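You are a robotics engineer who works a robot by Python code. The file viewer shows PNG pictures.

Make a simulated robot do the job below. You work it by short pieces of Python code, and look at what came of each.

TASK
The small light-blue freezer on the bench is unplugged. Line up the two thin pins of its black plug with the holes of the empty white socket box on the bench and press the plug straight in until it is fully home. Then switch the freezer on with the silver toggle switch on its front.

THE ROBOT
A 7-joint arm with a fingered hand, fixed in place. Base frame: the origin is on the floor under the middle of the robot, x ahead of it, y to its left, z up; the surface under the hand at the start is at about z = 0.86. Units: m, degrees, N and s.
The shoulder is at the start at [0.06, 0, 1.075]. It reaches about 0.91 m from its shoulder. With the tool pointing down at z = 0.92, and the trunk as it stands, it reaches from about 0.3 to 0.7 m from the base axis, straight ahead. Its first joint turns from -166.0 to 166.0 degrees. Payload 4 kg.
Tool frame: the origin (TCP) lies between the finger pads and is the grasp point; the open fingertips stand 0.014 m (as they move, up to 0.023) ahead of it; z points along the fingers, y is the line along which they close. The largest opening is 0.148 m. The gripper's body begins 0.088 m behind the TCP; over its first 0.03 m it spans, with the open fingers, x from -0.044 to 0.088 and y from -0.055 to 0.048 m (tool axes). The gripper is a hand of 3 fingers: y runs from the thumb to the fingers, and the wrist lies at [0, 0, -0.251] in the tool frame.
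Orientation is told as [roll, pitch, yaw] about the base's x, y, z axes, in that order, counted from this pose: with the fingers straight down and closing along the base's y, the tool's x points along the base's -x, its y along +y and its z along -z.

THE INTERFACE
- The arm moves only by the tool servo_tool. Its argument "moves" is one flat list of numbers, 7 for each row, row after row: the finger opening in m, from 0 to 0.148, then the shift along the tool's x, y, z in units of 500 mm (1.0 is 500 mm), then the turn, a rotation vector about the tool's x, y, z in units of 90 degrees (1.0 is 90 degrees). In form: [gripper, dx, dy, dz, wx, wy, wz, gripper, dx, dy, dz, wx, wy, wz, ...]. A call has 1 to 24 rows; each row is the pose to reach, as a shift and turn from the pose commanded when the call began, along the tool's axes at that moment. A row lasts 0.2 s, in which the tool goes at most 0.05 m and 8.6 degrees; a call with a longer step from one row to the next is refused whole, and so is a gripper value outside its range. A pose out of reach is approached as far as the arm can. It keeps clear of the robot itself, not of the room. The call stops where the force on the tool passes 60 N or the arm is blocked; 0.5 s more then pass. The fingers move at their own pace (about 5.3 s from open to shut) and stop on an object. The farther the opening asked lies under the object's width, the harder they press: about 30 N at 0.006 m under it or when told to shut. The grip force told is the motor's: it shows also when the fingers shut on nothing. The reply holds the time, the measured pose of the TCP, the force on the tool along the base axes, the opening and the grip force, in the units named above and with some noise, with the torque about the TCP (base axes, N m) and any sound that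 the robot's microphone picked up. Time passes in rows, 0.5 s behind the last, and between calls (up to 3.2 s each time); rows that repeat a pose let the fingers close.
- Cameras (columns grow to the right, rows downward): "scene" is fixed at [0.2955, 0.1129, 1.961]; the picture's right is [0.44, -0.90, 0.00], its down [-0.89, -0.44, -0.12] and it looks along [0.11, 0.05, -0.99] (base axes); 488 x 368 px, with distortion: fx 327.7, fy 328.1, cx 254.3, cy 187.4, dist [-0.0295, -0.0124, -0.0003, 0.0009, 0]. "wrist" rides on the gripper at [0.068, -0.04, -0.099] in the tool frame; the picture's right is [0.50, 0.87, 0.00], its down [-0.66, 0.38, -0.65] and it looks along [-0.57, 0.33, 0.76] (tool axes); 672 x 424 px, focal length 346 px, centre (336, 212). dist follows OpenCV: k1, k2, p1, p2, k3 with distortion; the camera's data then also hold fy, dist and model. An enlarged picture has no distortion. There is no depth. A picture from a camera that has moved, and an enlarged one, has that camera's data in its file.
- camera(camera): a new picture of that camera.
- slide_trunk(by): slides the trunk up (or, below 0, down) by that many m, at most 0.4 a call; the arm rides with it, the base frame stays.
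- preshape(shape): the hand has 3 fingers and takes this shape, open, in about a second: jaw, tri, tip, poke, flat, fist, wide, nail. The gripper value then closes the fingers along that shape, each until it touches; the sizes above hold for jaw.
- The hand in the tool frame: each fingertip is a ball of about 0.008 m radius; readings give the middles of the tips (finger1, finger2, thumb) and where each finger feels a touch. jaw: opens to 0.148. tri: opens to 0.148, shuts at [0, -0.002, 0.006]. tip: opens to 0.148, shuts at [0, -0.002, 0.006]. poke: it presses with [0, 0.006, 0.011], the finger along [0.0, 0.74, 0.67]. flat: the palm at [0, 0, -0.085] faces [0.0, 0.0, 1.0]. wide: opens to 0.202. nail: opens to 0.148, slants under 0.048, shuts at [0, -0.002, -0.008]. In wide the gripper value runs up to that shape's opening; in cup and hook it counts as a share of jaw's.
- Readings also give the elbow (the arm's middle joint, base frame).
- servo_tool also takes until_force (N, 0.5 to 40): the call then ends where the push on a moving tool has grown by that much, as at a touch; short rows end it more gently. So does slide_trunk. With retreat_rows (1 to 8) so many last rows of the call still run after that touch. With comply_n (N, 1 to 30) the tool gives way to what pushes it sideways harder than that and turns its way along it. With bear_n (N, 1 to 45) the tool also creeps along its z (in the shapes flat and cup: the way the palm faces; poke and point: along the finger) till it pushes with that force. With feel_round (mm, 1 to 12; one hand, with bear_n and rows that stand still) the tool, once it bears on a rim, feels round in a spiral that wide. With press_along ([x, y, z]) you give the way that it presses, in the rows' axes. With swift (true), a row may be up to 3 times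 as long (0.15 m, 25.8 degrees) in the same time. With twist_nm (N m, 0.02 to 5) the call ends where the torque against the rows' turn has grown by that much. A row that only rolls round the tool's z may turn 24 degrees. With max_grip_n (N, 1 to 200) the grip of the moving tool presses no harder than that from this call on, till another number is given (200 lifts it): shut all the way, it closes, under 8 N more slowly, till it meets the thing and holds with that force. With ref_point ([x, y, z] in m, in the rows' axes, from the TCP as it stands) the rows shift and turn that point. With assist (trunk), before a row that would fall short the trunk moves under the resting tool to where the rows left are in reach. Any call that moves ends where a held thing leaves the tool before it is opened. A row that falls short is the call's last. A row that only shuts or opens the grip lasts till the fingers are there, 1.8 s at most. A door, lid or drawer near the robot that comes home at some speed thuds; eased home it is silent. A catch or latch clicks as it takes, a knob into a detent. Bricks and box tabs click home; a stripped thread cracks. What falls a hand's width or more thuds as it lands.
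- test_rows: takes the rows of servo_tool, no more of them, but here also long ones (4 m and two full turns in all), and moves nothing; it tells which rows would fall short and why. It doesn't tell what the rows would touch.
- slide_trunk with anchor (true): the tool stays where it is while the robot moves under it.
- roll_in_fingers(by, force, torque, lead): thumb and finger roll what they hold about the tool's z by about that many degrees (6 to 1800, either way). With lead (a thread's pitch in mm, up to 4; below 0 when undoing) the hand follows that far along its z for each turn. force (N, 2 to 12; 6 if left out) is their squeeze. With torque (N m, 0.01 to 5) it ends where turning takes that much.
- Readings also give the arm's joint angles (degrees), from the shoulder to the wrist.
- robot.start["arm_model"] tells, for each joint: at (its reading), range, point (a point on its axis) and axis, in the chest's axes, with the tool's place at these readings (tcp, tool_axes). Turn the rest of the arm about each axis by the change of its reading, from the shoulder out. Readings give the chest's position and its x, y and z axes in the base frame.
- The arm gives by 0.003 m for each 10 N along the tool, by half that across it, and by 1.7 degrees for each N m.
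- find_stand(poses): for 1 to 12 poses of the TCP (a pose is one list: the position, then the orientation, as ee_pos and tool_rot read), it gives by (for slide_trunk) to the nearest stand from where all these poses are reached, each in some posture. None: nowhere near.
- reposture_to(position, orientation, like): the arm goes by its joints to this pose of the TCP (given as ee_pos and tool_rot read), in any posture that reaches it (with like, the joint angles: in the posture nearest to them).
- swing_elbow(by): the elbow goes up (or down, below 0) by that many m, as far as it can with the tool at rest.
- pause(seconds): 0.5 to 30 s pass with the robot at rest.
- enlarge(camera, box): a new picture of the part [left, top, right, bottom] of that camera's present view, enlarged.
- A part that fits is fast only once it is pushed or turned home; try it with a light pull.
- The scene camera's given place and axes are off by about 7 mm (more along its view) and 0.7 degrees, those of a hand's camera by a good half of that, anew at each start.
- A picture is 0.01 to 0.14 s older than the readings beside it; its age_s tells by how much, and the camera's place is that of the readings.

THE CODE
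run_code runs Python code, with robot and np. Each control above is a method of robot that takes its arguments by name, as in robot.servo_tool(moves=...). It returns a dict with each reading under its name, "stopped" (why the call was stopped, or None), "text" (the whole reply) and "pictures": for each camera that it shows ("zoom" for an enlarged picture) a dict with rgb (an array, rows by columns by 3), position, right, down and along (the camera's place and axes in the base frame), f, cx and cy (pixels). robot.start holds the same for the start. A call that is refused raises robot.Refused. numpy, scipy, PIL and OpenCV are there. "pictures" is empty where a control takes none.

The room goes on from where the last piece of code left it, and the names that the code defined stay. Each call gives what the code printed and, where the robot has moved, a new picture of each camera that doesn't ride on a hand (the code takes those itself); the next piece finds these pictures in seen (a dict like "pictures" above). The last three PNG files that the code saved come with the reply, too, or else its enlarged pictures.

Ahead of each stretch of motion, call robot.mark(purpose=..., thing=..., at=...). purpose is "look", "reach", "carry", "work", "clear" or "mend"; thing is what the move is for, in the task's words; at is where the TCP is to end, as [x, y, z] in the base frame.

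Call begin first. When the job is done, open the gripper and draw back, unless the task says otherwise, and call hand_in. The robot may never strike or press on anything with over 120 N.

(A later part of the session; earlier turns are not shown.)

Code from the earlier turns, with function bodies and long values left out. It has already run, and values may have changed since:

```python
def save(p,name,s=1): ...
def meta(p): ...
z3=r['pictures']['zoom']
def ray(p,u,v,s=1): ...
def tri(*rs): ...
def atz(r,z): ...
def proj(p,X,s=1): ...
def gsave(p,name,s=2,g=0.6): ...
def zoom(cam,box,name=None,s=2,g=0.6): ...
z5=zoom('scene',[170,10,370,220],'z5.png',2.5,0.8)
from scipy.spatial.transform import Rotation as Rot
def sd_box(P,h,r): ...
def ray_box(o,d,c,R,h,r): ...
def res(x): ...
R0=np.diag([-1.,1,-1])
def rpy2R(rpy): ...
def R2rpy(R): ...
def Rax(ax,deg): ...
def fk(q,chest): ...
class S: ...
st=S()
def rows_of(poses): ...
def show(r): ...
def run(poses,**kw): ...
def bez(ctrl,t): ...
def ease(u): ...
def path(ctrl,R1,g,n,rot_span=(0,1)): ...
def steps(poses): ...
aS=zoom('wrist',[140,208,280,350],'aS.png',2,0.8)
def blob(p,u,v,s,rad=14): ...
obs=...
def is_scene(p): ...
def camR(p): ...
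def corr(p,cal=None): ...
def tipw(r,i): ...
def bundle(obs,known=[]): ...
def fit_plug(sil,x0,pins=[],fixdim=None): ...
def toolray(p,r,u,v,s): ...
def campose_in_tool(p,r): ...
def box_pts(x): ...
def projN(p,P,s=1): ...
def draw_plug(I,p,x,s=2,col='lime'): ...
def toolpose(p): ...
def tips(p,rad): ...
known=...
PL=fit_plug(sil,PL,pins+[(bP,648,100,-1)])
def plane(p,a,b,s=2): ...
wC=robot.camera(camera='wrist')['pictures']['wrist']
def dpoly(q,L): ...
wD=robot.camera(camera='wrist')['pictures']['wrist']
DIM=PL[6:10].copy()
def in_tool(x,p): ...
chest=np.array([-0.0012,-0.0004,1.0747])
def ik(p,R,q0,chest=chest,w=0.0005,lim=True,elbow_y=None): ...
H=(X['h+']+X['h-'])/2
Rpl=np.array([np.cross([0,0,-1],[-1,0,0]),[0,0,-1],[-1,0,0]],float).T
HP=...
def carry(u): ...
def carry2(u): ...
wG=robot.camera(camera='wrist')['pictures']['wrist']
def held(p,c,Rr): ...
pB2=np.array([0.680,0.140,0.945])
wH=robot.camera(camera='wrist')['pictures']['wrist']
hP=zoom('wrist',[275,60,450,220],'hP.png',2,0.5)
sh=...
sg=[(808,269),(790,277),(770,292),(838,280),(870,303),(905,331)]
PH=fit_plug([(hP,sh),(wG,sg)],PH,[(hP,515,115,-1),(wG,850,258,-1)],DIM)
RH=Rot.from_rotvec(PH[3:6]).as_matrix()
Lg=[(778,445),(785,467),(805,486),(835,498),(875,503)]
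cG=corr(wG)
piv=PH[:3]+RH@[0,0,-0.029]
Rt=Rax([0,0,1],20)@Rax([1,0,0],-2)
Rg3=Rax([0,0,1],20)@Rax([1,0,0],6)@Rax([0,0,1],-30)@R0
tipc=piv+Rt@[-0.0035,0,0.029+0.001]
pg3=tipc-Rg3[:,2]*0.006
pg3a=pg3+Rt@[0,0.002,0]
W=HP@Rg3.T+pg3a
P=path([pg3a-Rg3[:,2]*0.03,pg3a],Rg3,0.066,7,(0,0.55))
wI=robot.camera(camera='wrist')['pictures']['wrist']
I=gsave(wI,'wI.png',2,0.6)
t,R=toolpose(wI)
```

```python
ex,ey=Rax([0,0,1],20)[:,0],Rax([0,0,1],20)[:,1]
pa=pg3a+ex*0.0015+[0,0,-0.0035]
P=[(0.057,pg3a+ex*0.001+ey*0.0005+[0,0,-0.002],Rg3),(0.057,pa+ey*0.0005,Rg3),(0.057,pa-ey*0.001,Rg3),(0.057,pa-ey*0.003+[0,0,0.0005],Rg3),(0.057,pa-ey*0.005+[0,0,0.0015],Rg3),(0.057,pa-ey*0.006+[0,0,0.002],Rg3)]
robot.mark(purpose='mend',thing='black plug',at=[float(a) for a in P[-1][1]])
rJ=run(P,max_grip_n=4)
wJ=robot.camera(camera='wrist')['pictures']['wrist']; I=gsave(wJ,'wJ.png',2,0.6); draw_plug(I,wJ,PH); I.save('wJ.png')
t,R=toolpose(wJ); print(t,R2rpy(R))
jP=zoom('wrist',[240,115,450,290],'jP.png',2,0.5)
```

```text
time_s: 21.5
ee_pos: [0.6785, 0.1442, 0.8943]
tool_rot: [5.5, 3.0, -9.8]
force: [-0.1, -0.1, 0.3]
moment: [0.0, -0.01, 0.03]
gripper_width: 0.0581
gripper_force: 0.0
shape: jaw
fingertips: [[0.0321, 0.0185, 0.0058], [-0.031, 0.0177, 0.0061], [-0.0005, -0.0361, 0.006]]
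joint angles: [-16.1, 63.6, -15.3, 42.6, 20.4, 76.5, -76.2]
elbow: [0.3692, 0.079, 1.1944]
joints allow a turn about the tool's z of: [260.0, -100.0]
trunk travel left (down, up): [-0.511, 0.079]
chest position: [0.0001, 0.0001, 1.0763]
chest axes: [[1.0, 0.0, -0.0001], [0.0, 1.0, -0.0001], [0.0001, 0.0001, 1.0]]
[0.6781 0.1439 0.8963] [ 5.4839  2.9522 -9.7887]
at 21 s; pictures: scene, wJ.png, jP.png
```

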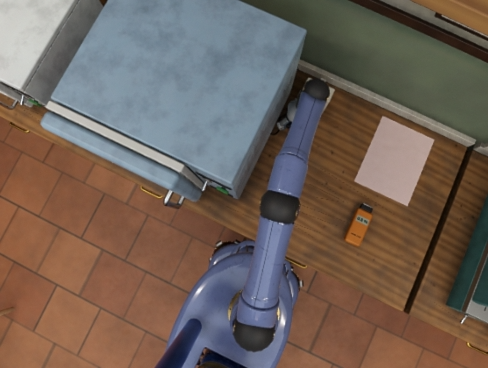

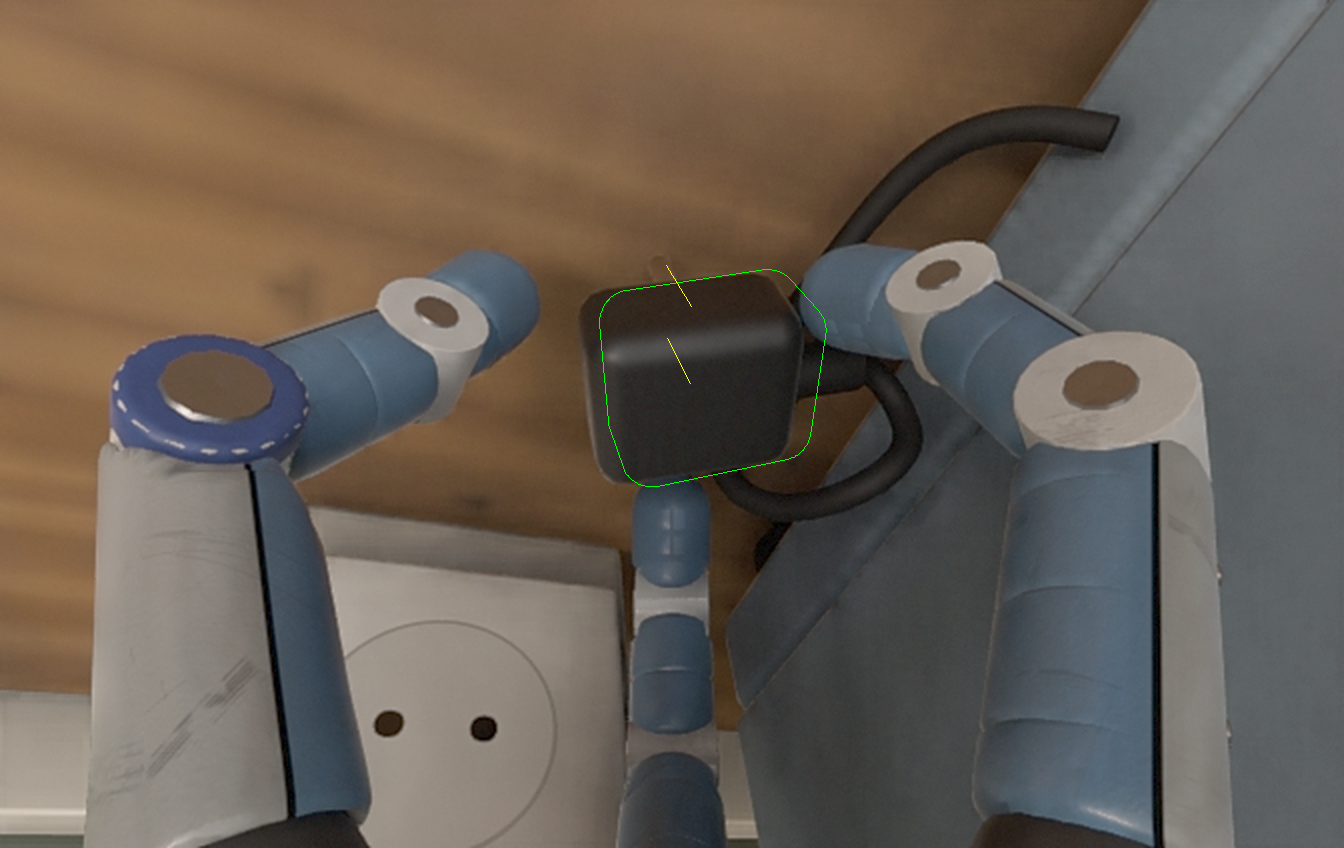

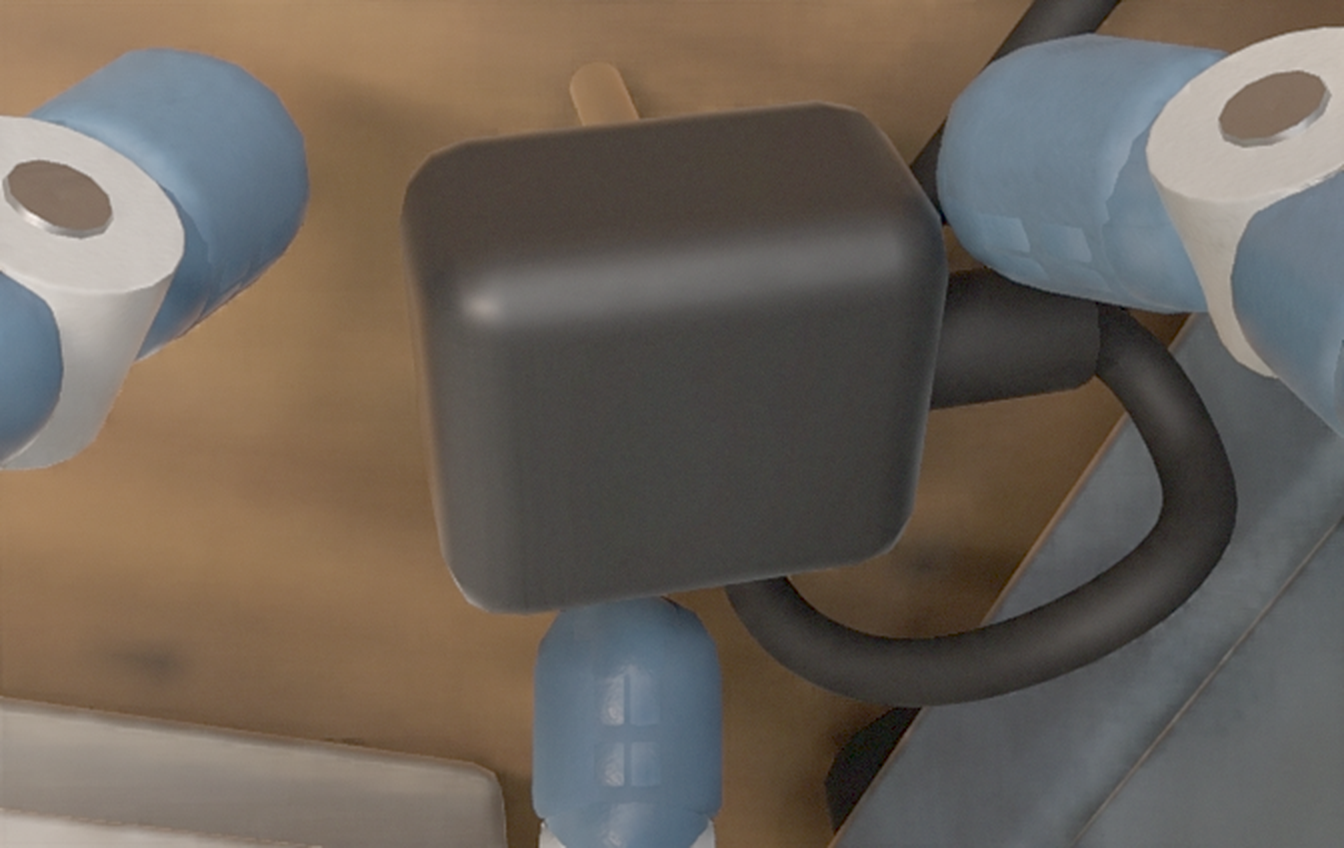

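```python
sj=[(470,141),(580,126),(640,119),(740,109),(815,103),(860,114),(885,137),(910,168),(947,270),(932,408),(918,490),(897,545),(860,564),(785,576),(725,585),(660,596),(535,612),(485,610),(458,588),(442,545),(424,410),(410,290),(402,215),(410,182),(432,154)]
PJ=fit_plug([(jP,sj)],PH,[(jP,597,88,-1),(jP,609,120,-1)],DIM)
RJ=Rot.from_rotvec(PJ[3:6]).as_matrix(); print(Rot.from_matrix(RJ).as_euler('xyz',degrees=True))
print('pin tips',[PJ[:3]+RJ@[s*.0095,0,-.029] for s in(-1,1)])
for rad in (0.0365,0.03): print([RJ.T@(a-PJ[:3]) for a in tips(wJ,rad)])
```

```text
[ 0.6773  0.1482  0.8894 -0.0937 -0.0372  0.348 ] [-5.3693 -2.1324 19.9378] max 0.2597386213379913 rms 0.12338313489473003
[-5.6297 -1.1621 20.0118]
pin tips [array([0.6699, 0.1425, 0.8604]), array([0.6877, 0.149 , 0.8608])]
[array([-0.0189,  0.0272,  0.0074]), array([ 0.0358, -0.0036, -0.0001]), array([-0.0189, -0.0347, -0.0056])]
[array([-0.0156,  0.0217,  0.0062]), array([ 0.0293, -0.0037,  0.0001]), array([-0.0157, -0.0292, -0.0045])]
at 21 s; pictures: none, as the robot has not moved
```

```python
Rg4=Rax([0,0,1],20)@Rax([1,0,0],2.3)@Rax([0,0,1],-30)@R0
tipc=PJ[:3]+RJ@[-0.0025,-0.002,0.0005]
pg4=tipc-Rg4[:,2]*0.006; print(pg4,st.p,(HP@Rg4.T+pg4)[:,1].max())
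robot.mark(purpose='mend',thing='black plug',at=[float(a) for a in pg4])
rK=run([(0.057,pg4,Rg4),(0.0,pg4,Rg4),(0.0,pg4,Rg4)],max_grip_n=6)
wK=robot.camera(camera='wrist')['pictures']['wrist']; I=gsave(wK,'wK.png',2,0.6); draw_plug(I,wK,PJ); I.save('wK.png')
t,R=toolpose(wK); print(t,R2rpy(R))
kP=zoom('wrist',[230,115,440,290],'kP.png',2,0.5)
```

```text
[0.6757 0.1453 0.8961] [0.6781 0.1439 0.895 ] 0.19681209140298048
time_s: 23.5
ee_pos: [0.6766, 0.1454, 0.8963]
tool_rot: [2.0, 1.1, -9.9]
force: [0.4, 0.5, -0.4]
mean force: [-0.21, 0.06, -0.28]
moment: [-0.01, 0.06, 0.0]
gripper_width: 0.041
gripper_force: 6.0
shape: jaw
fingertips: [[0.0267, 0.0158, 0.0057], [-0.0195, 0.0099, 0.0048], [0.0005, -0.0291, 0.0056]]
touch: [[0.0235, 0.0118, 0.0045], [-0.0144, 0.0073, 0.0048], [0.0028, -0.0245, 0.0059]]
joint angles: [-18.7, 62.4, -17.1, 45.1, 18.1, 74.7, -74.5]
elbow: [0.3607, 0.089, 1.2018]
joints allow a turn about the tool's z of: [260.0, -110.0]
trunk travel left (down, up): [-0.511, 0.079]
chest position: [0.0002, -0.0, 1.0763]
chest axes: [[1.0, 0.0, -0.0002], [0.0, 1.0, -0.0001], [0.0002, 0.0001, 1.0]]
[0.6757 0.1458 0.8976] [ 2.131   1.0881 -9.848 ]
at 24 s; pictures: scene, wK.png, kP.png
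```

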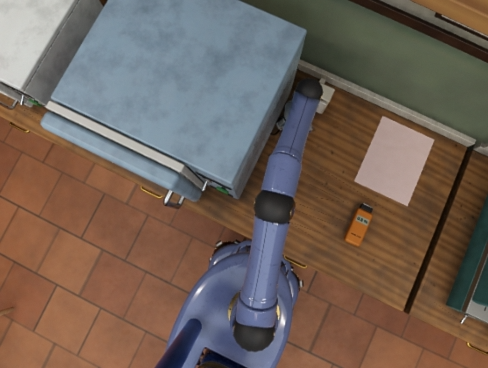

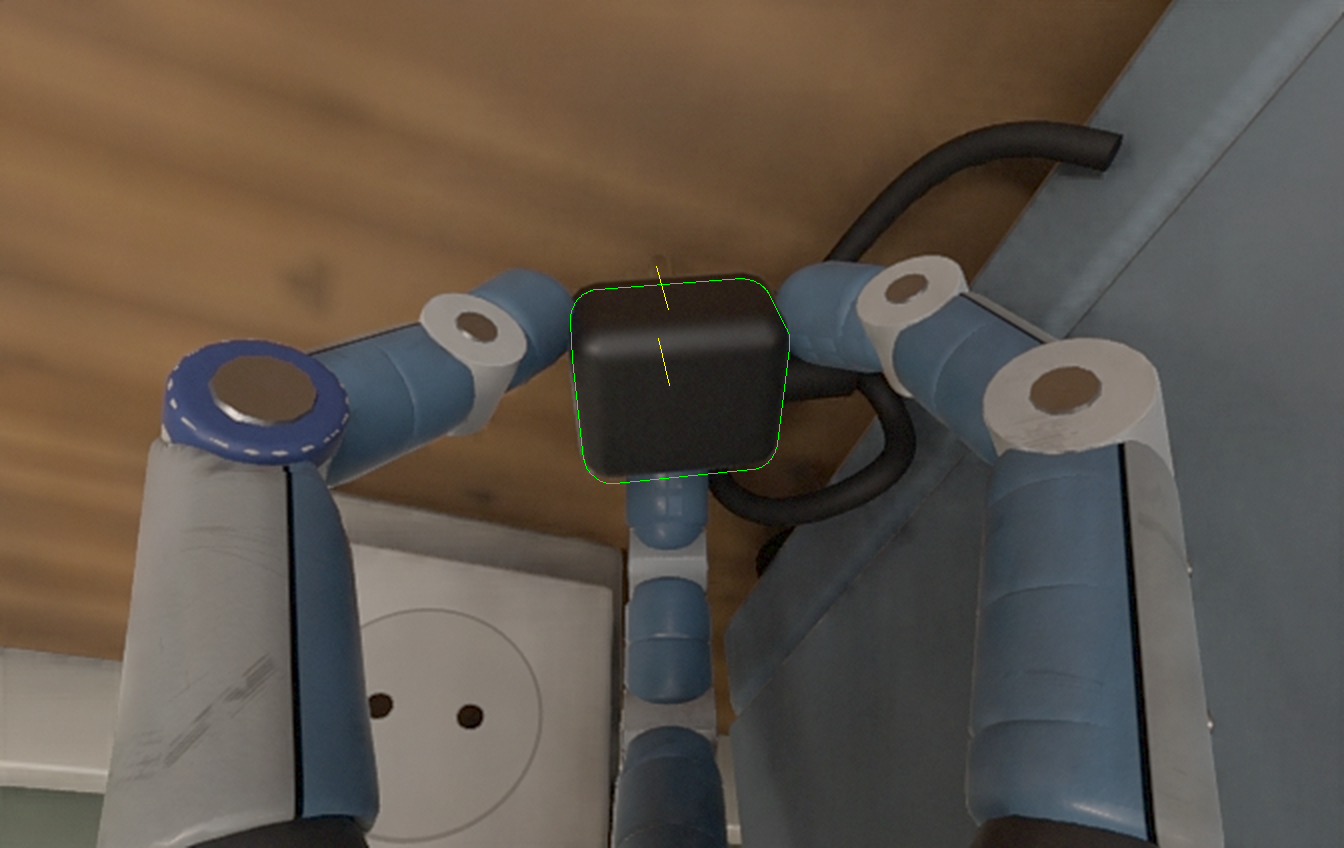

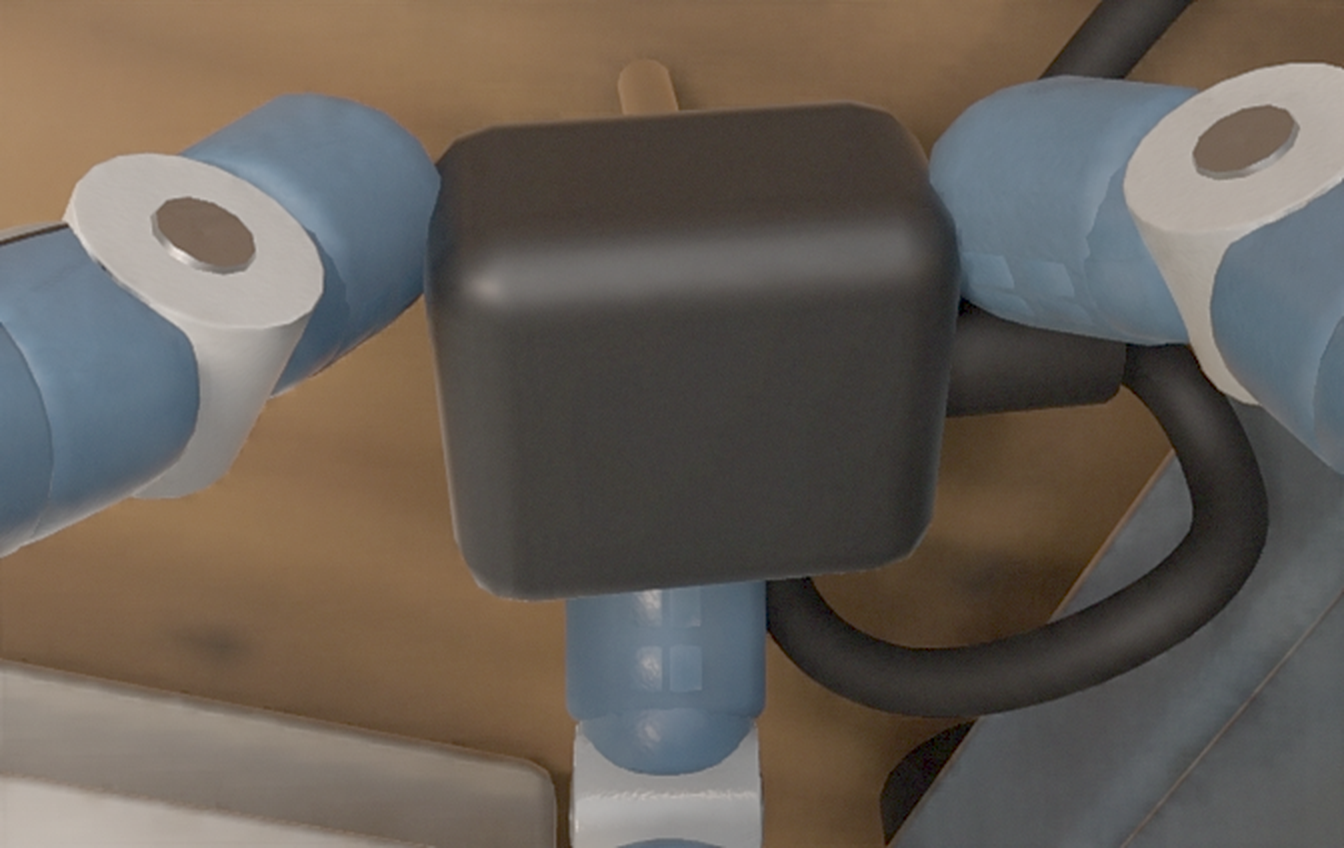

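```python
sk=[(495,128),(560,121),(620,116),(680,112),(770,106),(850,103),(888,113),(910,137),(927,165),(948,415),(938,480),(928,530),(910,558),(875,570),(805,577),(760,580),(660,588),(530,599),(495,595),(470,575),(455,530),(445,440),(434,345),(428,295),(458,140)]
PK_=fit_plug([(kP,sk)],PJ,[(kP,644,80,-1),(kP,650,112,-1)],DIM)
RK=Rot.from_rotvec(PK_[3:6]).as_matrix(); print(Rot.from_matrix(RK).as_euler('xyz',degrees=True))
print('pin tips',[PK_[:3]+RK@[s*.0095,0,-.029] for s in(-1,1)])
c,Rr=in_tool(PK_,kP); print(c,Rr)
print([Rr.T@(np.array(a)-c) for a in rK['fingertips']]); print([Rr.T@(np.array(a)-c) for a in rK['touch']])
Rins=Rpl@Rr.T; pins_t=H-[0.012,0,0]-Rins@c; W=HP@Rins.T+pins_t; print(pins_t,R2rpy(Rins)); print(W)
for ey_ in (-0.04,0,0.04,0.07,0.1,0.13):
    q,e=ik(pins_t,Rins,np.array([-14,50,0,90,0,-50,-170.]),chest,lim=False,elbow_y=ey_); print(ey_,q.round(1))
```

```text
[ 0.6757  0.1474  0.8898 -0.0732 -0.0544  0.3542] [-4.1928 -3.1195 20.293 ] max 0.3174123357272971 rms 0.14278989103099757
[-4.6551 -2.3167 20.4012]
pin tips [array([0.6687, 0.1423, 0.8606]), array([0.6865, 0.1489, 0.8613])]
[0.0002 0.0012 0.0078] [[-0.8622  0.4976  0.0946]
 [ 0.5051  0.8587  0.0867]
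 [-0.0381  0.1226 -0.9917]]
[array([-0.0154,  0.0255,  0.0058]), array([ 0.0215, -0.0027,  0.0018]), array([-0.0155, -0.0261, -0.0004])]
[array([-0.0146,  0.0203,  0.0064]), array([ 0.0158, -0.0024,  0.0021]), array([-0.0152, -0.021 , -0.0001])]
[0.7326 0.1157 0.9257] [-81.8762 -29.8438  83.7396]
[[0.6537 0.1327 0.9996]
 [0.6061 0.1346 1.0055]
 [0.6454 0.1812 0.9171]
 [0.5978 0.1831 0.923 ]
 [0.6454 0.0569 0.9558]
 [0.5978 0.0587 0.9617]
 [0.637  0.1054 0.8734]
 [0.5894 0.1072 0.8792]
 [0.6295 0.0184 0.9371]
 [0.6741 0.0878 0.8686]
 [0.6851 0.1878 0.9263]
 [0.6884 0.0863 0.9851]
 [0.4797 0.089  0.9355]
 [0.4783 0.1146 0.9162]
 [0.4801 0.1464 0.9204]
 [0.4839 0.1658 0.9457]
 [0.4877 0.1615 0.9773]
 [0.4891 0.1359 0.9967]
 [0.4874 0.1041 0.9926]
 [0.4835 0.0847 0.9673]]
-0.04 [  11.1   61.1   34.9  105.2   12.7  -70.4 -183.6]
0 [   2.7   57.    23.9  105.2   15.8  -68.3 -174.7]
0.04 [  -6.4   54.6   12.5  105.2   18.5  -65.9 -166.2]
0.07 [ -13.5   53.7    3.7  105.2   20.2  -63.9 -160. ]
0.1 [ -20.7   53.8   -5.2  105.2   21.7  -61.7 -153.7]
0.13 [ -27.9   54.8  -14.2  105.2   23.   -59.4 -147.2]
at 24 s; pictures: none, as the robot has not moved
```

```python
pl1=pg4+[0.001,-0.012,0.022]
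robot.mark(purpose='carry',thing='black plug',at=[float(a) for a in pins_t-[0.037,0,0]])
P=[(0.0,pg4,Rg4)]*2+path([pg4+[0,-0.002,0.012],pl1],Rg4,0.0,4)
rL=run(P,max_grip_n=18)
wL=robot.camera(camera='wrist')['pictures']['wrist']; I=gsave(wL,'wL.png',2,0.6); draw_plug(I,wL,held(wL,c,Rr)); I.save('wL.png')
```

```text
time_s: 25.2
ee_pos: [0.6776, 0.1333, 0.9196]
tool_rot: [2.0, 1.1, -9.9]
force: [-1.4, 0.5, -1.7]
moment: [-0.01, 0.02, 0.05]
gripper_width: 0.0402
gripper_force: 17.6
shape: jaw
fingertips: [[0.0253, 0.0152, 0.0045], [-0.0182, 0.0092, 0.0047], [0.0003, -0.0275, 0.005]]
touch: [[0.0231, 0.0116, 0.0052], [-0.014, 0.0071, 0.0056], [0.0017, -0.0237, 0.0061]]
joint angles: [-17.5, 60.6, -17.1, 44.3, 17.6, 77.1, -75.2]
elbow: [0.3606, 0.0854, 1.2111]
joints allow a turn about the tool's z of: [260.0, -110.0]
trunk travel left (down, up): [-0.511, 0.079]
chest position: [0.0002, 0.0001, 1.0763]
chest axes: [[1.0, 0.0001, -0.0002], [-0.0001, 1.0, -0.0002], [0.0002, 0.0002, 1.0]]
at 25 s; pictures: scene, wL.png
```

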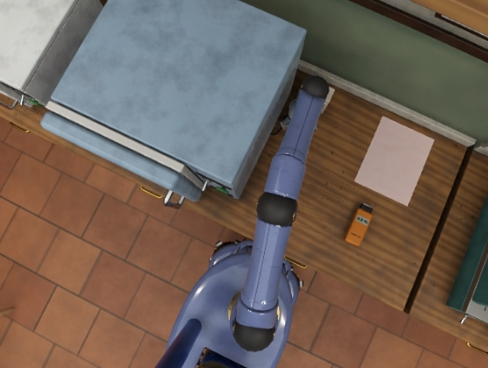

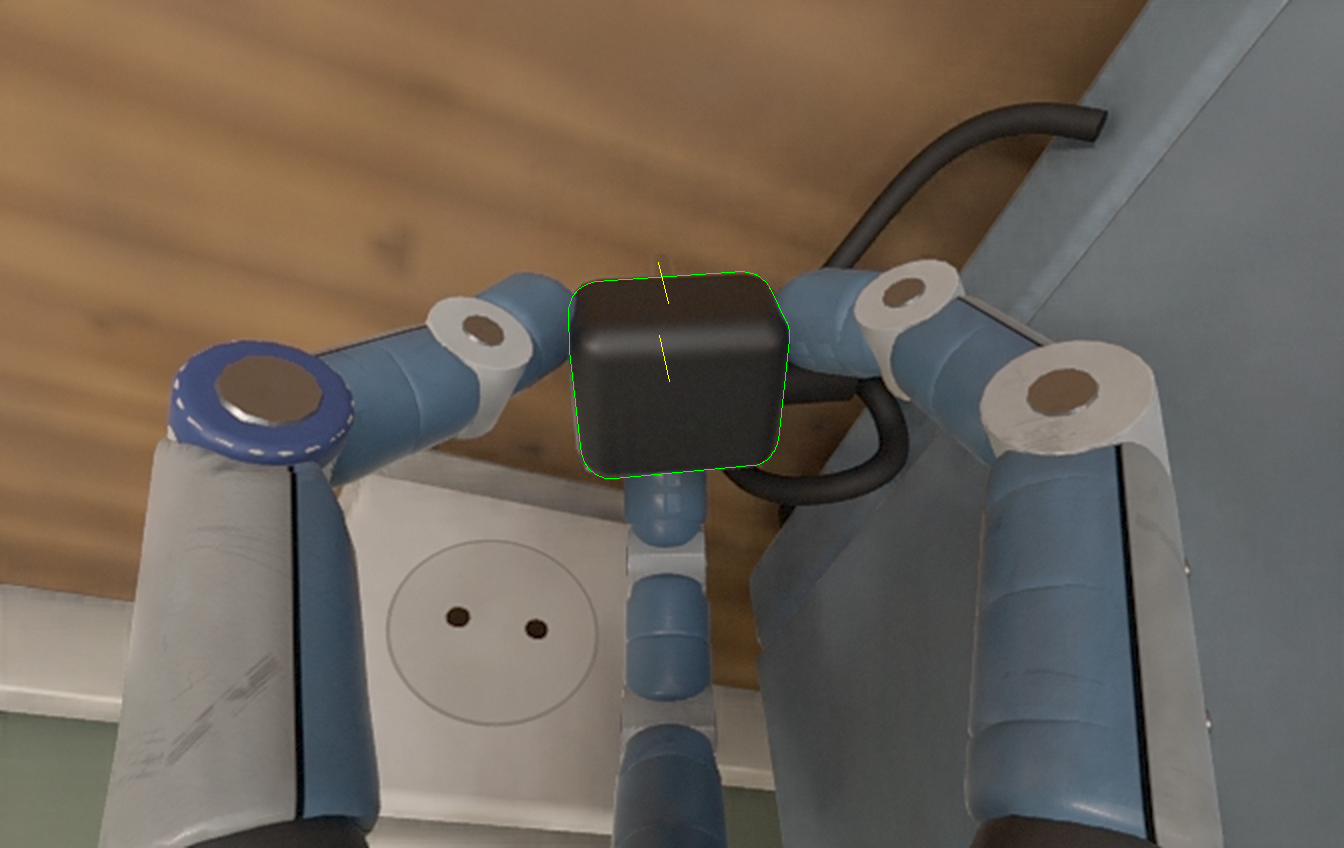

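```python
lS=zoom('wrist',[170,230,320,420])
def at_in(p_from,u,v,s,p_to):
    o,d=ray(p_from,u,v,s); return proj(p_to,o+d)
obs['h+']=obs['h+'][:4]+[(wH,*blob(wH,443,499,2,9)),(wI,*blob(wI,459,731,2,11)),(wJ,*blob(wJ,484,728,2,11)),(wK,*blob(wK,470,716,2,11)),(wD,*blob(wD,406,682,2,11)),(wL,*blob(wL,536,629,2,10))]
obs['h-']=obs['h-'][:4]+[(wH,*blob(wH,367,475,2,9)),(wJ,*blob(wJ,389,723,2,9)),(wG,429,389,2),(wL,*blob(wL,458,616,2,10))]
obs['cordin']=obs['cordin'][:4]+[(wC,1082,218,2),(wG,1163,461,2),(wI,1072,146,2),(wL,1102,127,2)]
CAL,X=bundle(obs,known)
H=(X['h+']+X['h-'])/2; print(H,X['h+']-X['h-'])
# socket yaw from its horizontal edges
for p,a,b,s in [(aS,(553,108),(960,246),2),(aS,(415,530),(905,648),2),(aS,(335,729),(800,818),2),(z3,(570,84),(824,198),2),(z3,(462,364),(682,462),2),(wJ,(330,556),(612,588),2),(wC,(300,491),(498,547),2)]:
    n,_=plane(p,a,b,s); d=np.cross(n,[0,0,1]); d*=np.sign(d[1]); print('yaw',np.degrees(np.arctan2(-d[0],d[1])).round(2),end=' ')
for p,a,b,s in [(aS,(524,120),(403,510),2),(aS,(975,215),(935,690),2),(wG,(408,199),(184,437),2)]:
    n,_=plane(p,a,b,s); d=np.cross(n,[0,1,0]); d*=np.sign(d[2]); print('lean',np.degrees(np.arctan2(d[0],d[2])).round(2),end=' ')
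```

```text
cal [-0.0004 -0.0007 -0.0049 -0.0051  0.0001  0.0069 -0.0016  0.0003 -0.0094
  0.0075  0.0047  0.0131] sd [0.0002 0.0002 0.0003 0.0009 0.0006 0.0016 0.003  0.0041 0.003  0.0037
 0.0031 0.0029] bench 0.8601044333560234 0.0008708015145339275 rms 1.7468360515019037 8.031054751728197
h+ [0.7506 0.1241 0.9267] [0.0004 0.0003 0.0003]
h- [0.7504 0.1049 0.9266] [0.0004 0.0003 0.0003]
cordin [0.6122 0.1979 0.8899] [0.0002 0.0003 0.0004]
b_scr [0.5665 0.1728 0.8602] [0.0005 0.0005 0.0009]
b_scr2 [ 0.5828 -0.0051  0.8601] [0.0005 0.0004 0.0009]
b_knot [0.5481 0.1699 0.8601] [0.0006 0.0007 0.0009]
b_knot3 [0.698  0.069  0.8601] [0.0006 0.0003 0.0009]
b_knot4 [0.7543 0.1169 0.8601] [0.0012 0.0007 0.0009]
b_knot5 [ 0.6504 -0.0209  0.8601] [0.0009 0.0006 0.0009]
b_knot2 [0.4679 0.1382 0.8601] [0.0011 0.0009 0.0009]
b_paper [ 0.5898 -0.1293  0.86  ] [0.0011 0.0007 0.0009]
pin [0.6704 0.1521 0.8609] [0.0013 0.0007 0.0016]
tplate1 [0.3613 0.273  1.1088] [0.0013 0.0013 0.0017]
tplate2 [0.3613 0.2972 1.1081] [0.0013 0.0014 0.0017]
disp1 [0.3622 0.2078 1.1587] [0.0015 0.0008 0.0014]
disp2 [0.3619 0.3073 1.159 ] [0.0013 0.0014 0.0012]
disp3 [0.3612 0.2073 1.1262] [0.0014 0.0008 0.0017]
[0.7505 0.1145 0.9266] [0.0001 0.0192 0.0001]
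yaw -0.25 yaw -0.34 yaw 0.13 yaw -0.25 yaw 0.19 yaw 0.27 yaw -1.11 lean 2.07 lean 0.18 lean -0.96
at 25 s; pictures: 066_zoom.png
```

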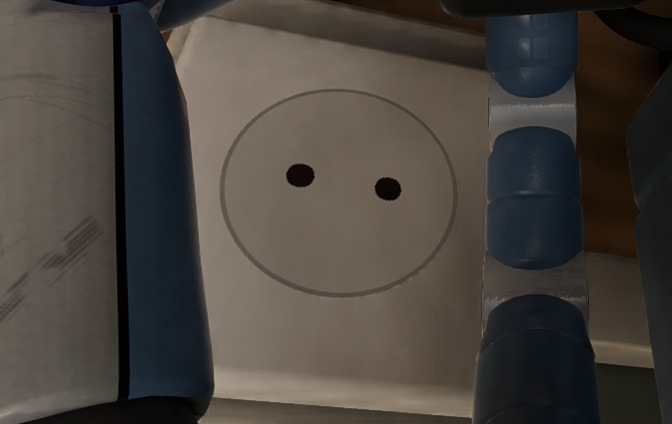

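```python
PK_=fit_plug([(kP,sk)],PJ,[(kP,644,80,-1),(kP,650,112,-1)],DIM); c,Rr=in_tool(PK_,kP)
Rins=Rpl@Rr.T
def yxz(R): return Rot.from_matrix(R@R0.T).as_euler('YXZ',degrees=True)
e0,e1=yxz(st.R),yxz(Rins); print(e0,e1)
c0=st.p+st.R@c; c1=H-[0.031+0.016,0,0]
def carry3(u,bump=2.5):
    cen=bez([c0,c0+[0,-0.03,0.018],[0.68,0.098,0.932],c1],u)
    e=e0+(e1-e0)*u; e[1]+=bump*np.sin(np.pi*u)
    R=Rot.from_euler('YXZ',e,degrees=True).as_matrix()@R0
    return cen-R@c,R
PK=[(0.0,*carry3(ease(i/20))) for i in range(1,21)]; print(steps(PK))
q=np.array(rL['joint angles']); chest=np.array(rL['chest position'])
for g,p,R in PK:
    q,e=ik(p,R,q,chest,w=0.001); W=HP@R.T+p
    print(p,q.round(0),round(e,3),'ymax',W[:,1].max().round(3),'zmin',W[:,2].min().round(3),'xmax',W[:,0].max().round(3),fk(q,chest)[2][3])
print(robot.test_rows(moves=rows_of(PK))['text'])
```

```text
[ 0.6749  0.1464  0.8918 -0.0697 -0.0576  0.3528] [-3.9914 -3.2985 20.2117] max 0.3155011328624677 rms 0.14278832137642908
[ 0.787   2.1612 -9.9852] [-83.1208  -2.3976  59.7044]
(np.float64(0.0038302768887840317), np.float64(6.9509037854060685))
[0.6764 0.1308 0.9196] [-18.  58. -17.  50.  17.  72. -78.] 0.001 ymax 0.181 zmin 0.967 xmax 0.738 [0.3512 0.0851 1.2272]
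[0.6762 0.1278 0.9214] [-19.  54. -17.  57.  17.  66. -81.] 0.001 ymax 0.176 zmin 0.968 xmax 0.733 [0.341  0.0857 1.2451]
[0.676  0.1247 0.9233] [-20.  51. -17.  64.  16.  59. -85.] 0.001 ymax 0.171 zmin 0.967 xmax 0.728 [0.3299 0.0852 1.2625]
[0.6758 0.1214 0.9252] [-20.  47. -16.  70.  15.  52. -89.] 0.0 ymax 0.166 zmin 0.964 xmax 0.721 [0.3184 0.0837 1.2789]
[0.6756 0.1181 0.9271] [-20.  44. -15.  77.  15.  45. -93.] 0.0 ymax 0.165 zmin 0.96 xmax 0.714 [0.3068 0.0813 1.2938]
[0.6756 0.115  0.9288] [-20.  41. -14.  83.  14.  36. -97.] 0.0 ymax 0.164 zmin 0.955 xmax 0.705 [0.2958 0.0782 1.3067]
[0.6758 0.1123 0.9303] [ -20.   39.  -13.   89.   13.   28. -101.] 0.0 ymax 0.164 zmin 0.948 xmax 0.697 [0.2859 0.0747 1.3175]
[0.6761 0.1099 0.9316] [ -20.   36.  -12.   94.   11.   19. -104.] 0.0 ymax 0.164 zmin 0.941 xmax 0.688 [0.2777 0.0718 1.3258]
[0.6768 0.108  0.9325] [ -20.   35.  -12.   99.    9.   11. -107.] 0.0 ymax 0.164 zmin 0.933 xmax 0.679 [0.2715 0.0706 1.3314]
[0.6776 0.1066 0.9331] [ -22.   34.  -12.  104.    7.    2. -109.] 0.0 ymax 0.165 zmin 0.925 xmax 0.67 [0.2673 0.0736 1.334 ]
[0.6788 0.1058 0.9334] [ -24.   35.  -15.  108.    6.   -7. -111.] 0.0 ymax 0.167 zmin 0.917 xmax 0.665 [0.265  0.0819 1.3333]
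[0.6803 0.1056 0.9334] [ -28.   36.  -18.  111.    6.  -16. -114.] 0.0 ymax 0.169 zmin 0.909 xmax 0.664 [0.2647 0.094  1.3294]
[0.6821 0.1058 0.9331] [ -31.   38.  -21.  113.    8.  -24. -117.] 0.0 ymax 0.172 zmin 0.902 xmax 0.662 [0.2664 0.108  1.3224]
[0.6842 0.1065 0.9326] [ -34.   40.  -24.  115.   10.  -31. -120.] 0.0 ymax 0.174 zmin 0.895 xmax 0.66 [0.2695 0.1228 1.3125]
[0.6864 0.1077 0.9319] [ -36.   43.  -26.  116.   13.  -38. -123.] 0.0 ymax 0.177 zmin 0.889 xmax 0.659 [0.2736 0.1376 1.3004]
[0.6888 0.1091 0.9311] [ -39.   46.  -27.  116.   15.  -44. -125.] 0.0 ymax 0.18 zmin 0.884 xmax 0.657 [0.2778 0.152  1.2867]
[0.6913 0.1107 0.9302] [ -40.   49.  -29.  115.   18.  -49. -128.] 0.0 ymax 0.182 zmin 0.879 xmax 0.656 [0.2817 0.1652 1.2721]
[0.6937 0.1123 0.9294] [ -42.   52.  -29.  115.   21.  -53. -130.] 0.0 ymax 0.184 zmin 0.876 xmax 0.655 [0.285  0.1767 1.2578]
[0.6959 0.1139 0.9286] [ -43.   55.  -30.  114.   24.  -57. -132.] 0.0 ymax 0.186 zmin 0.873 xmax 0.654 [0.2877 0.186  1.2446]
[0.6979 0.1153 0.9279] [ -44.   57.  -31.  113.   26.  -59. -133.] 0.0 ymax 0.188 zmin 0.871 xmax 0.653 [0.2897 0.1932 1.2334]
every row is in reach
fingertips at the last pose, as now bent (base frame): [[0.699, 0.102, 0.902], [0.704, 0.135, 0.929], [0.705, 0.101, 0.952]]
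at 25 s; pictures: scene
```

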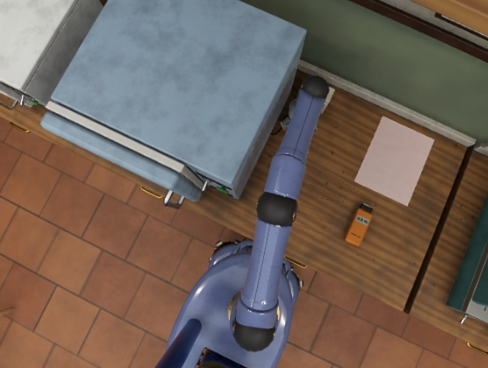

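```python
robot.mark(purpose='carry',thing='black plug',at=[float(a) for a in PK[-1][1]])
rM=run(PK[:13])
wM=robot.camera(camera='wrist')['pictures']['wrist']; I=gsave(wM,'wM.png',2,0.6); draw_plug(I,wM,held(wM,c,Rr)); I.save('wM.png')
```

```text
time_s: 28.2
ee_pos: [0.68, 0.1076, 0.9343]
tool_rot: [-42.0, -41.7, 55.0]
force: [-2.0, 1.7, -1.1]
moment: [0.06, 0.03, 0.0]
gripper_width: 0.0393
gripper_force: 17.4
shape: jaw
fingertips: [[0.0247, 0.0171, 0.0047], [-0.0192, 0.0089, 0.0053], [0.0003, -0.0268, 0.0048]]
touch: [[0.0216, 0.013, 0.0052], [-0.0141, 0.0064, 0.0053], [0.0021, -0.022, 0.0064]]
joint angles: [-30.2, 37.0, -20.2, 113.3, 8.3, -23.3, -117.7]
elbow: [0.267, 0.1047, 1.3235]
joints allow a turn about the tool's z of: [360.0, -180.0]
trunk travel left (down, up): [-0.511, 0.079]
chest position: [0.0001, 0.0002, 1.0765]
chest axes: [[1.0, 0.0, -0.0001], [0.0, 1.0, -0.0003], [0.0001, 0.0003, 1.0]]
at 28 s; pictures: scene, wM.png
```

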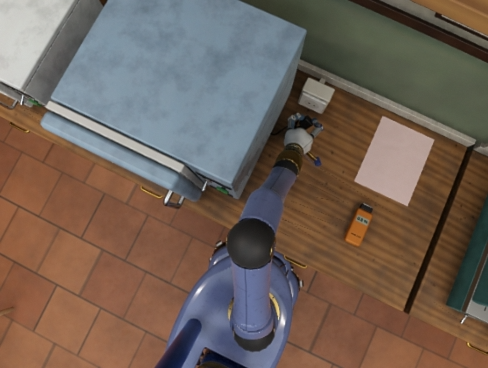

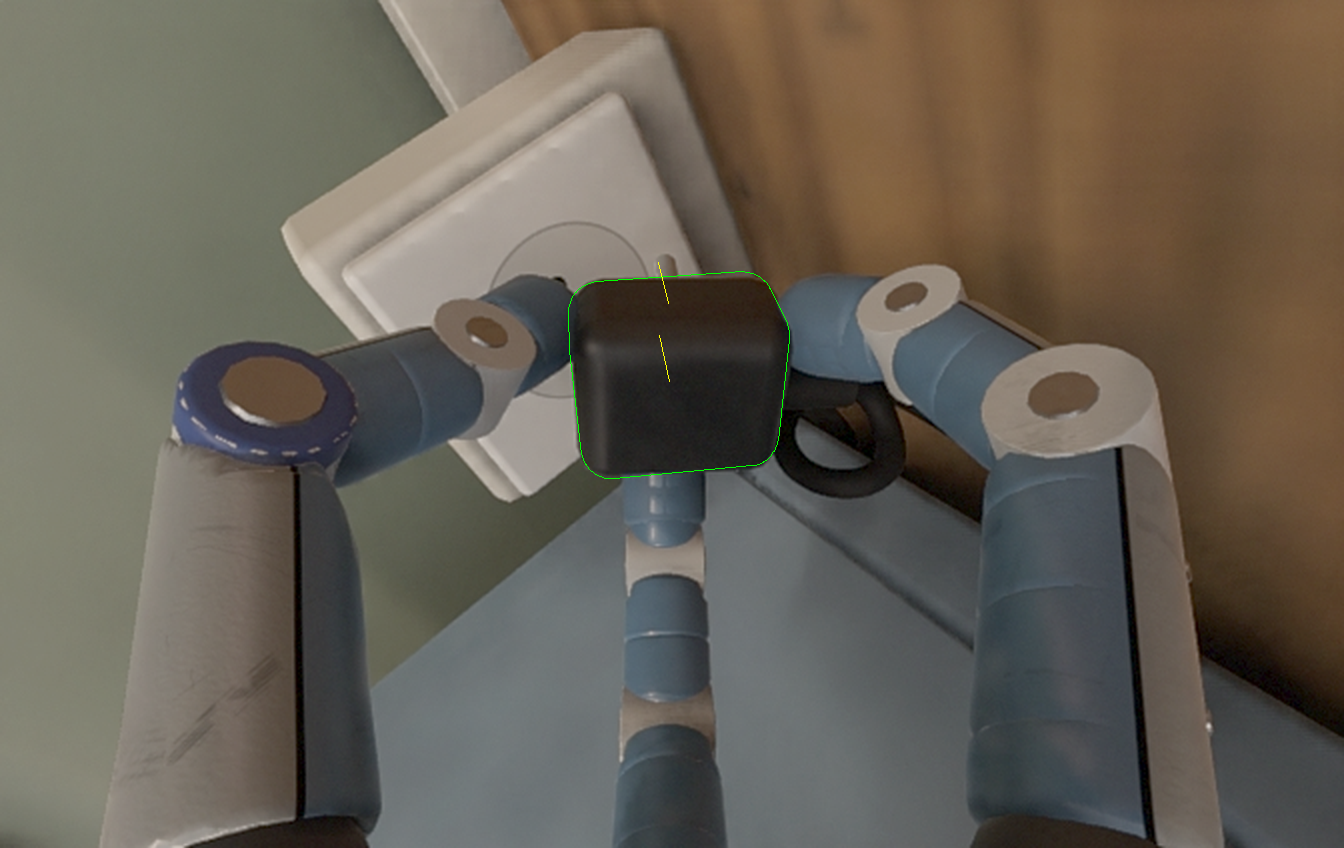

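```python
mS=zoom('scene',[262,85,342,155],'mS.png',2,0.55)
mP=zoom('wrist',[230,100,500,290],'mP.png',2,0.45)
def seg_clear(q,chest):
    pts=fk(q,chest)[2]; out=[]
    for a,b in ((pts[1],pts[3]),(pts[3],pts[5])):
        P=a+np.linspace(0,1,40)[:,None]*(b-a)
        out.append(np.linalg.norm(np.c_[np.maximum(0.36-P[:,0],0),np.maximum(0.199-P[:,1],0),np.maximum(P[:,2]-1.25,0)],axis=1).min())
    return np.round(out,3)
q0=np.array(rM['joint angles'])
for ey_ in (0.105,0.08,0.06,0.04):
    q,e=ik(st.p,st.R,q0,chest,elbow_y=ey_); print('start',fk(q,chest)[2][3])
    for g,p,R in PK[13:]+[(0,PK[-1][1]+[0.018,0,0],Rins),(0,PK[-1][1]+[0.036,0,0],Rins)]:
        q,e=ik(p,R,q,chest,w=0.001)
    print('   end',q.round(0),fk(q,chest)[2][3],seg_clear(q,chest))
```

```text
start [0.2671 0.105  1.323 ]
   end [ -40.   59.  -30.  105.   25.  -55. -135.] [0.3053 0.1817 1.2232] [0.057 0.033]
start [0.2732 0.0804 1.3271]
   end [ -31.   56.  -18.  105.   24.  -58. -144.] [0.3206 0.1441 1.238 ] [0.068 0.059]
start [0.278  0.0607 1.3285]
   end [ -24.   54.  -10.  105.   23.  -61. -151.] [0.3308 0.1154 1.2441] [0.089 0.073]
start [0.2828 0.0409 1.3283]
   end [ -18.   54.   -2.  105.   21.  -63. -156.] [0.3394 0.0883 1.2464] [0.113 0.073]
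at 28 s; pictures: mS.png, mP.png
```

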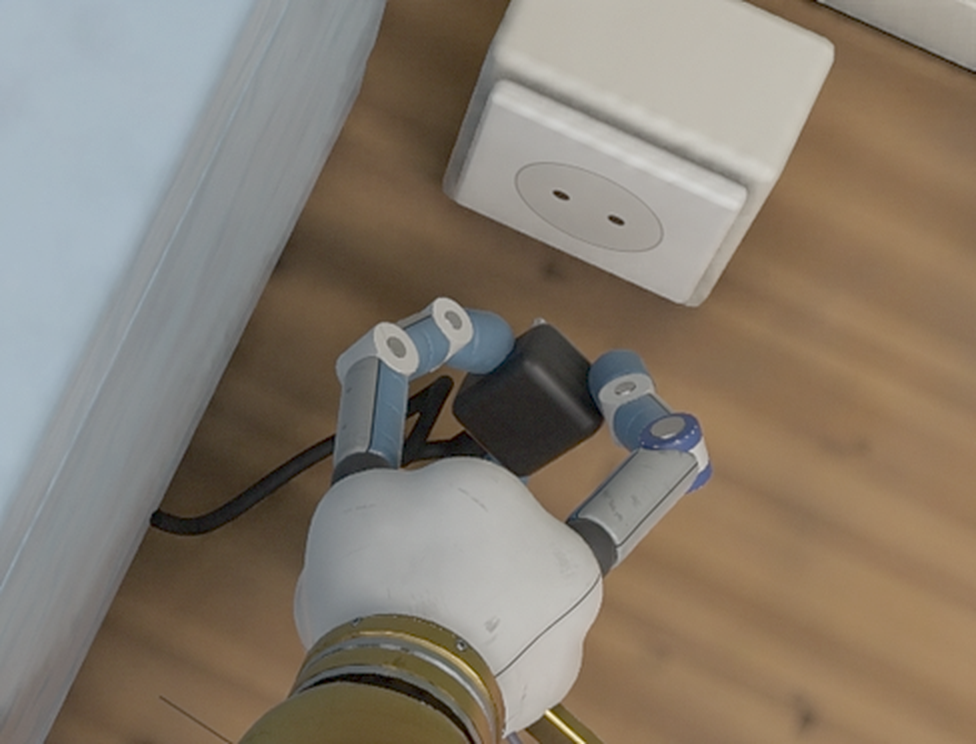

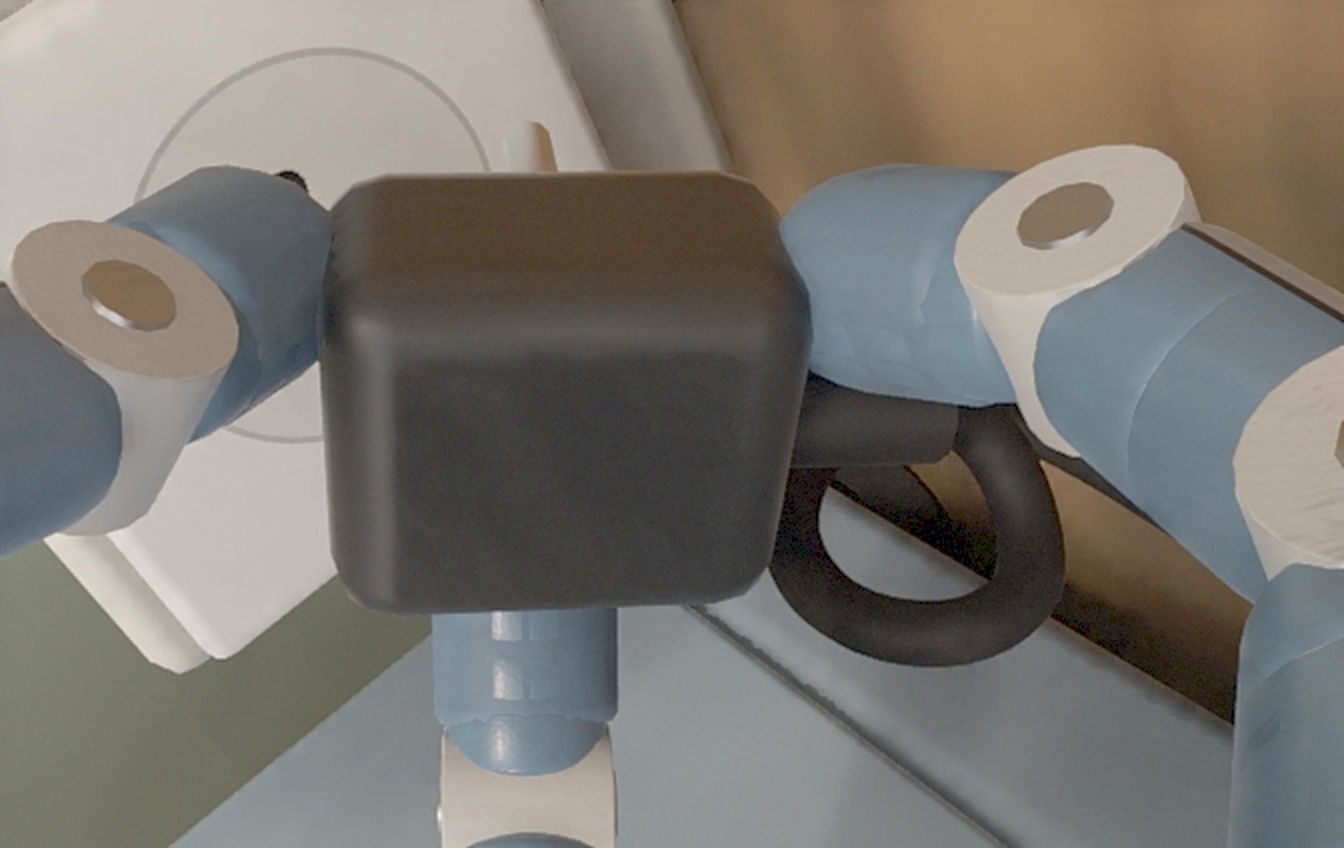

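```python
robot.mark(purpose='carry',thing='black plug',at=[float(a) for a in PK[-1][1]])
rN=robot.swing_elbow(by=0.02); show(rN); print(st.p,R2rpy(st.R))
```

```text
time_s: 28.6
ee_pos: [0.6806, 0.1059, 0.9327]
tool_rot: [-41.9, -41.7, 55.0]
force: [-1.3, 2.0, -1.5]
moment: [0.05, 0.03, -0.02]
gripper_width: 0.0393
gripper_force: 18.2
shape: jaw
fingertips: [[0.0247, 0.0171, 0.0047], [-0.0183, 0.0093, 0.0051], [0.0003, -0.0268, 0.0048]]
touch: [[0.022, 0.0127, 0.0052], [-0.0137, 0.0075, 0.0049], [0.0015, -0.0224, 0.0061]]
joint angles: [-30.3, 37.2, -20.3, 113.2, 8.4, -23.3, -117.6]
elbow: [0.267, 0.1047, 1.3235]
trunk travel left (down, up): [-0.511, 0.079]
chest position: [0.0001, 0.0002, 1.0765]
chest axes: [[1.0, 0.0, -0.0001], [0.0, 1.0, -0.0003], [0.0001, 0.0003, 1.0]]
[0.6821 0.1058 0.9331] [-42.3747 -41.8684  55.172 ]
at 29 s; pictures: scene
```

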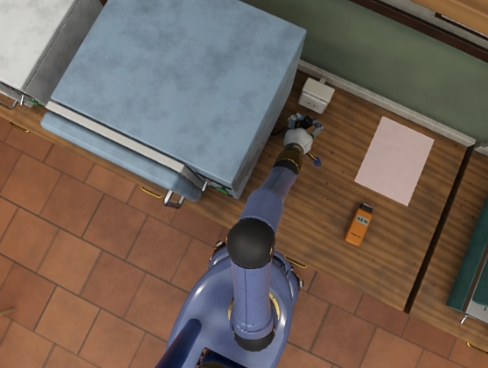

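```python
q=np.array(rN['joint angles'])
for i,(g,p,R) in enumerate(PK[13:]):
    q,e=ik(p,R,q,chest,w=0.001); print(i+14,q.round(0),fk(q,chest)[2][3],seg_clear(q,chest))
aZ=zoom('scene',[200,130,330,280],'aZ.png',2,0.8)
pts=fk(np.array(rN['joint angles']),chest)[2]; cz=corr(aZ)
for f_ in (0,0.25,0.5,0.75,1):
    P=pts[3]+(pts[5]-pts[3])*f_; print(f_,P,proj(cz,P,2),'px per cm',2*cz['f']*0.01/((P-cz['position'])@cz['along']))
print([atz(ray(corr(z5),440,770,2.5),z) for z in (1.22,1.24,1.26)],[atz(ray(corr(z5),769,95,2.5),z) for z in (1.2,1.22,1.24,1.26)], tri(ray(corr(aS),1112,352,2),ray(corr(z3),362,245,2)))
```

```text
14 [ -33.   40.  -23.  115.   11.  -31. -121.] [0.2701 0.1206 1.3131] [0.135 0.086]
15 [ -36.   43.  -25.  116.   13.  -38. -124.] [0.2743 0.1352 1.3012] [0.118 0.076]
16 [ -38.   46.  -26.  116.   16.  -44. -126.] [0.2787 0.1493 1.2876] [0.102 0.066]
17 [ -40.   49.  -28.  115.   18.  -49. -128.] [0.2828 0.1623 1.2733] [0.089 0.056]
18 [ -41.   52.  -29.  115.   21.  -54. -131.] [0.2862 0.1737 1.2591] [0.079 0.047]
19 [ -42.   54.  -29.  114.   24.  -57. -132.] [0.289 0.183 1.246] [0.073 0.04 ]
20 [ -43.   57.  -30.  113.   26.  -59. -134.] [0.2911 0.1902 1.2349] [0.069 0.034]
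0 [0.2659 0.1055 1.3238] [418.7059 567.7268] px per cm 25.479999786911172
0.25 [0.3175 0.1044 1.261 ] [472.766 453.378] px per cm 23.012565253317124
0.5 [0.3691 0.1032 1.1981] [517.2804 359.2205] px per cm 20.98082246213863
0.75 [0.4208 0.1021 1.1352] [554.5722 280.3403] px per cm 19.278733719470615
1 [0.4724 0.101  1.0724] [586.2673 213.2982] px per cm 17.83208891534813
[array([0.368 , 0.2048, 1.22  ]), array([0.3661, 0.2023, 1.24  ]), array([0.3641, 0.1999, 1.26  ])] [array([0.8052, 0.2063, 1.2   ]), array([0.7919, 0.2039, 1.22  ]), array([0.7786, 0.2015, 1.24  ]), array([0.7653, 0.1991, 1.26  ])] (array([0.7782, 0.2   , 0.8767]), [0.0008, 0.0008])
at 29 s; pictures: aZ.png
```

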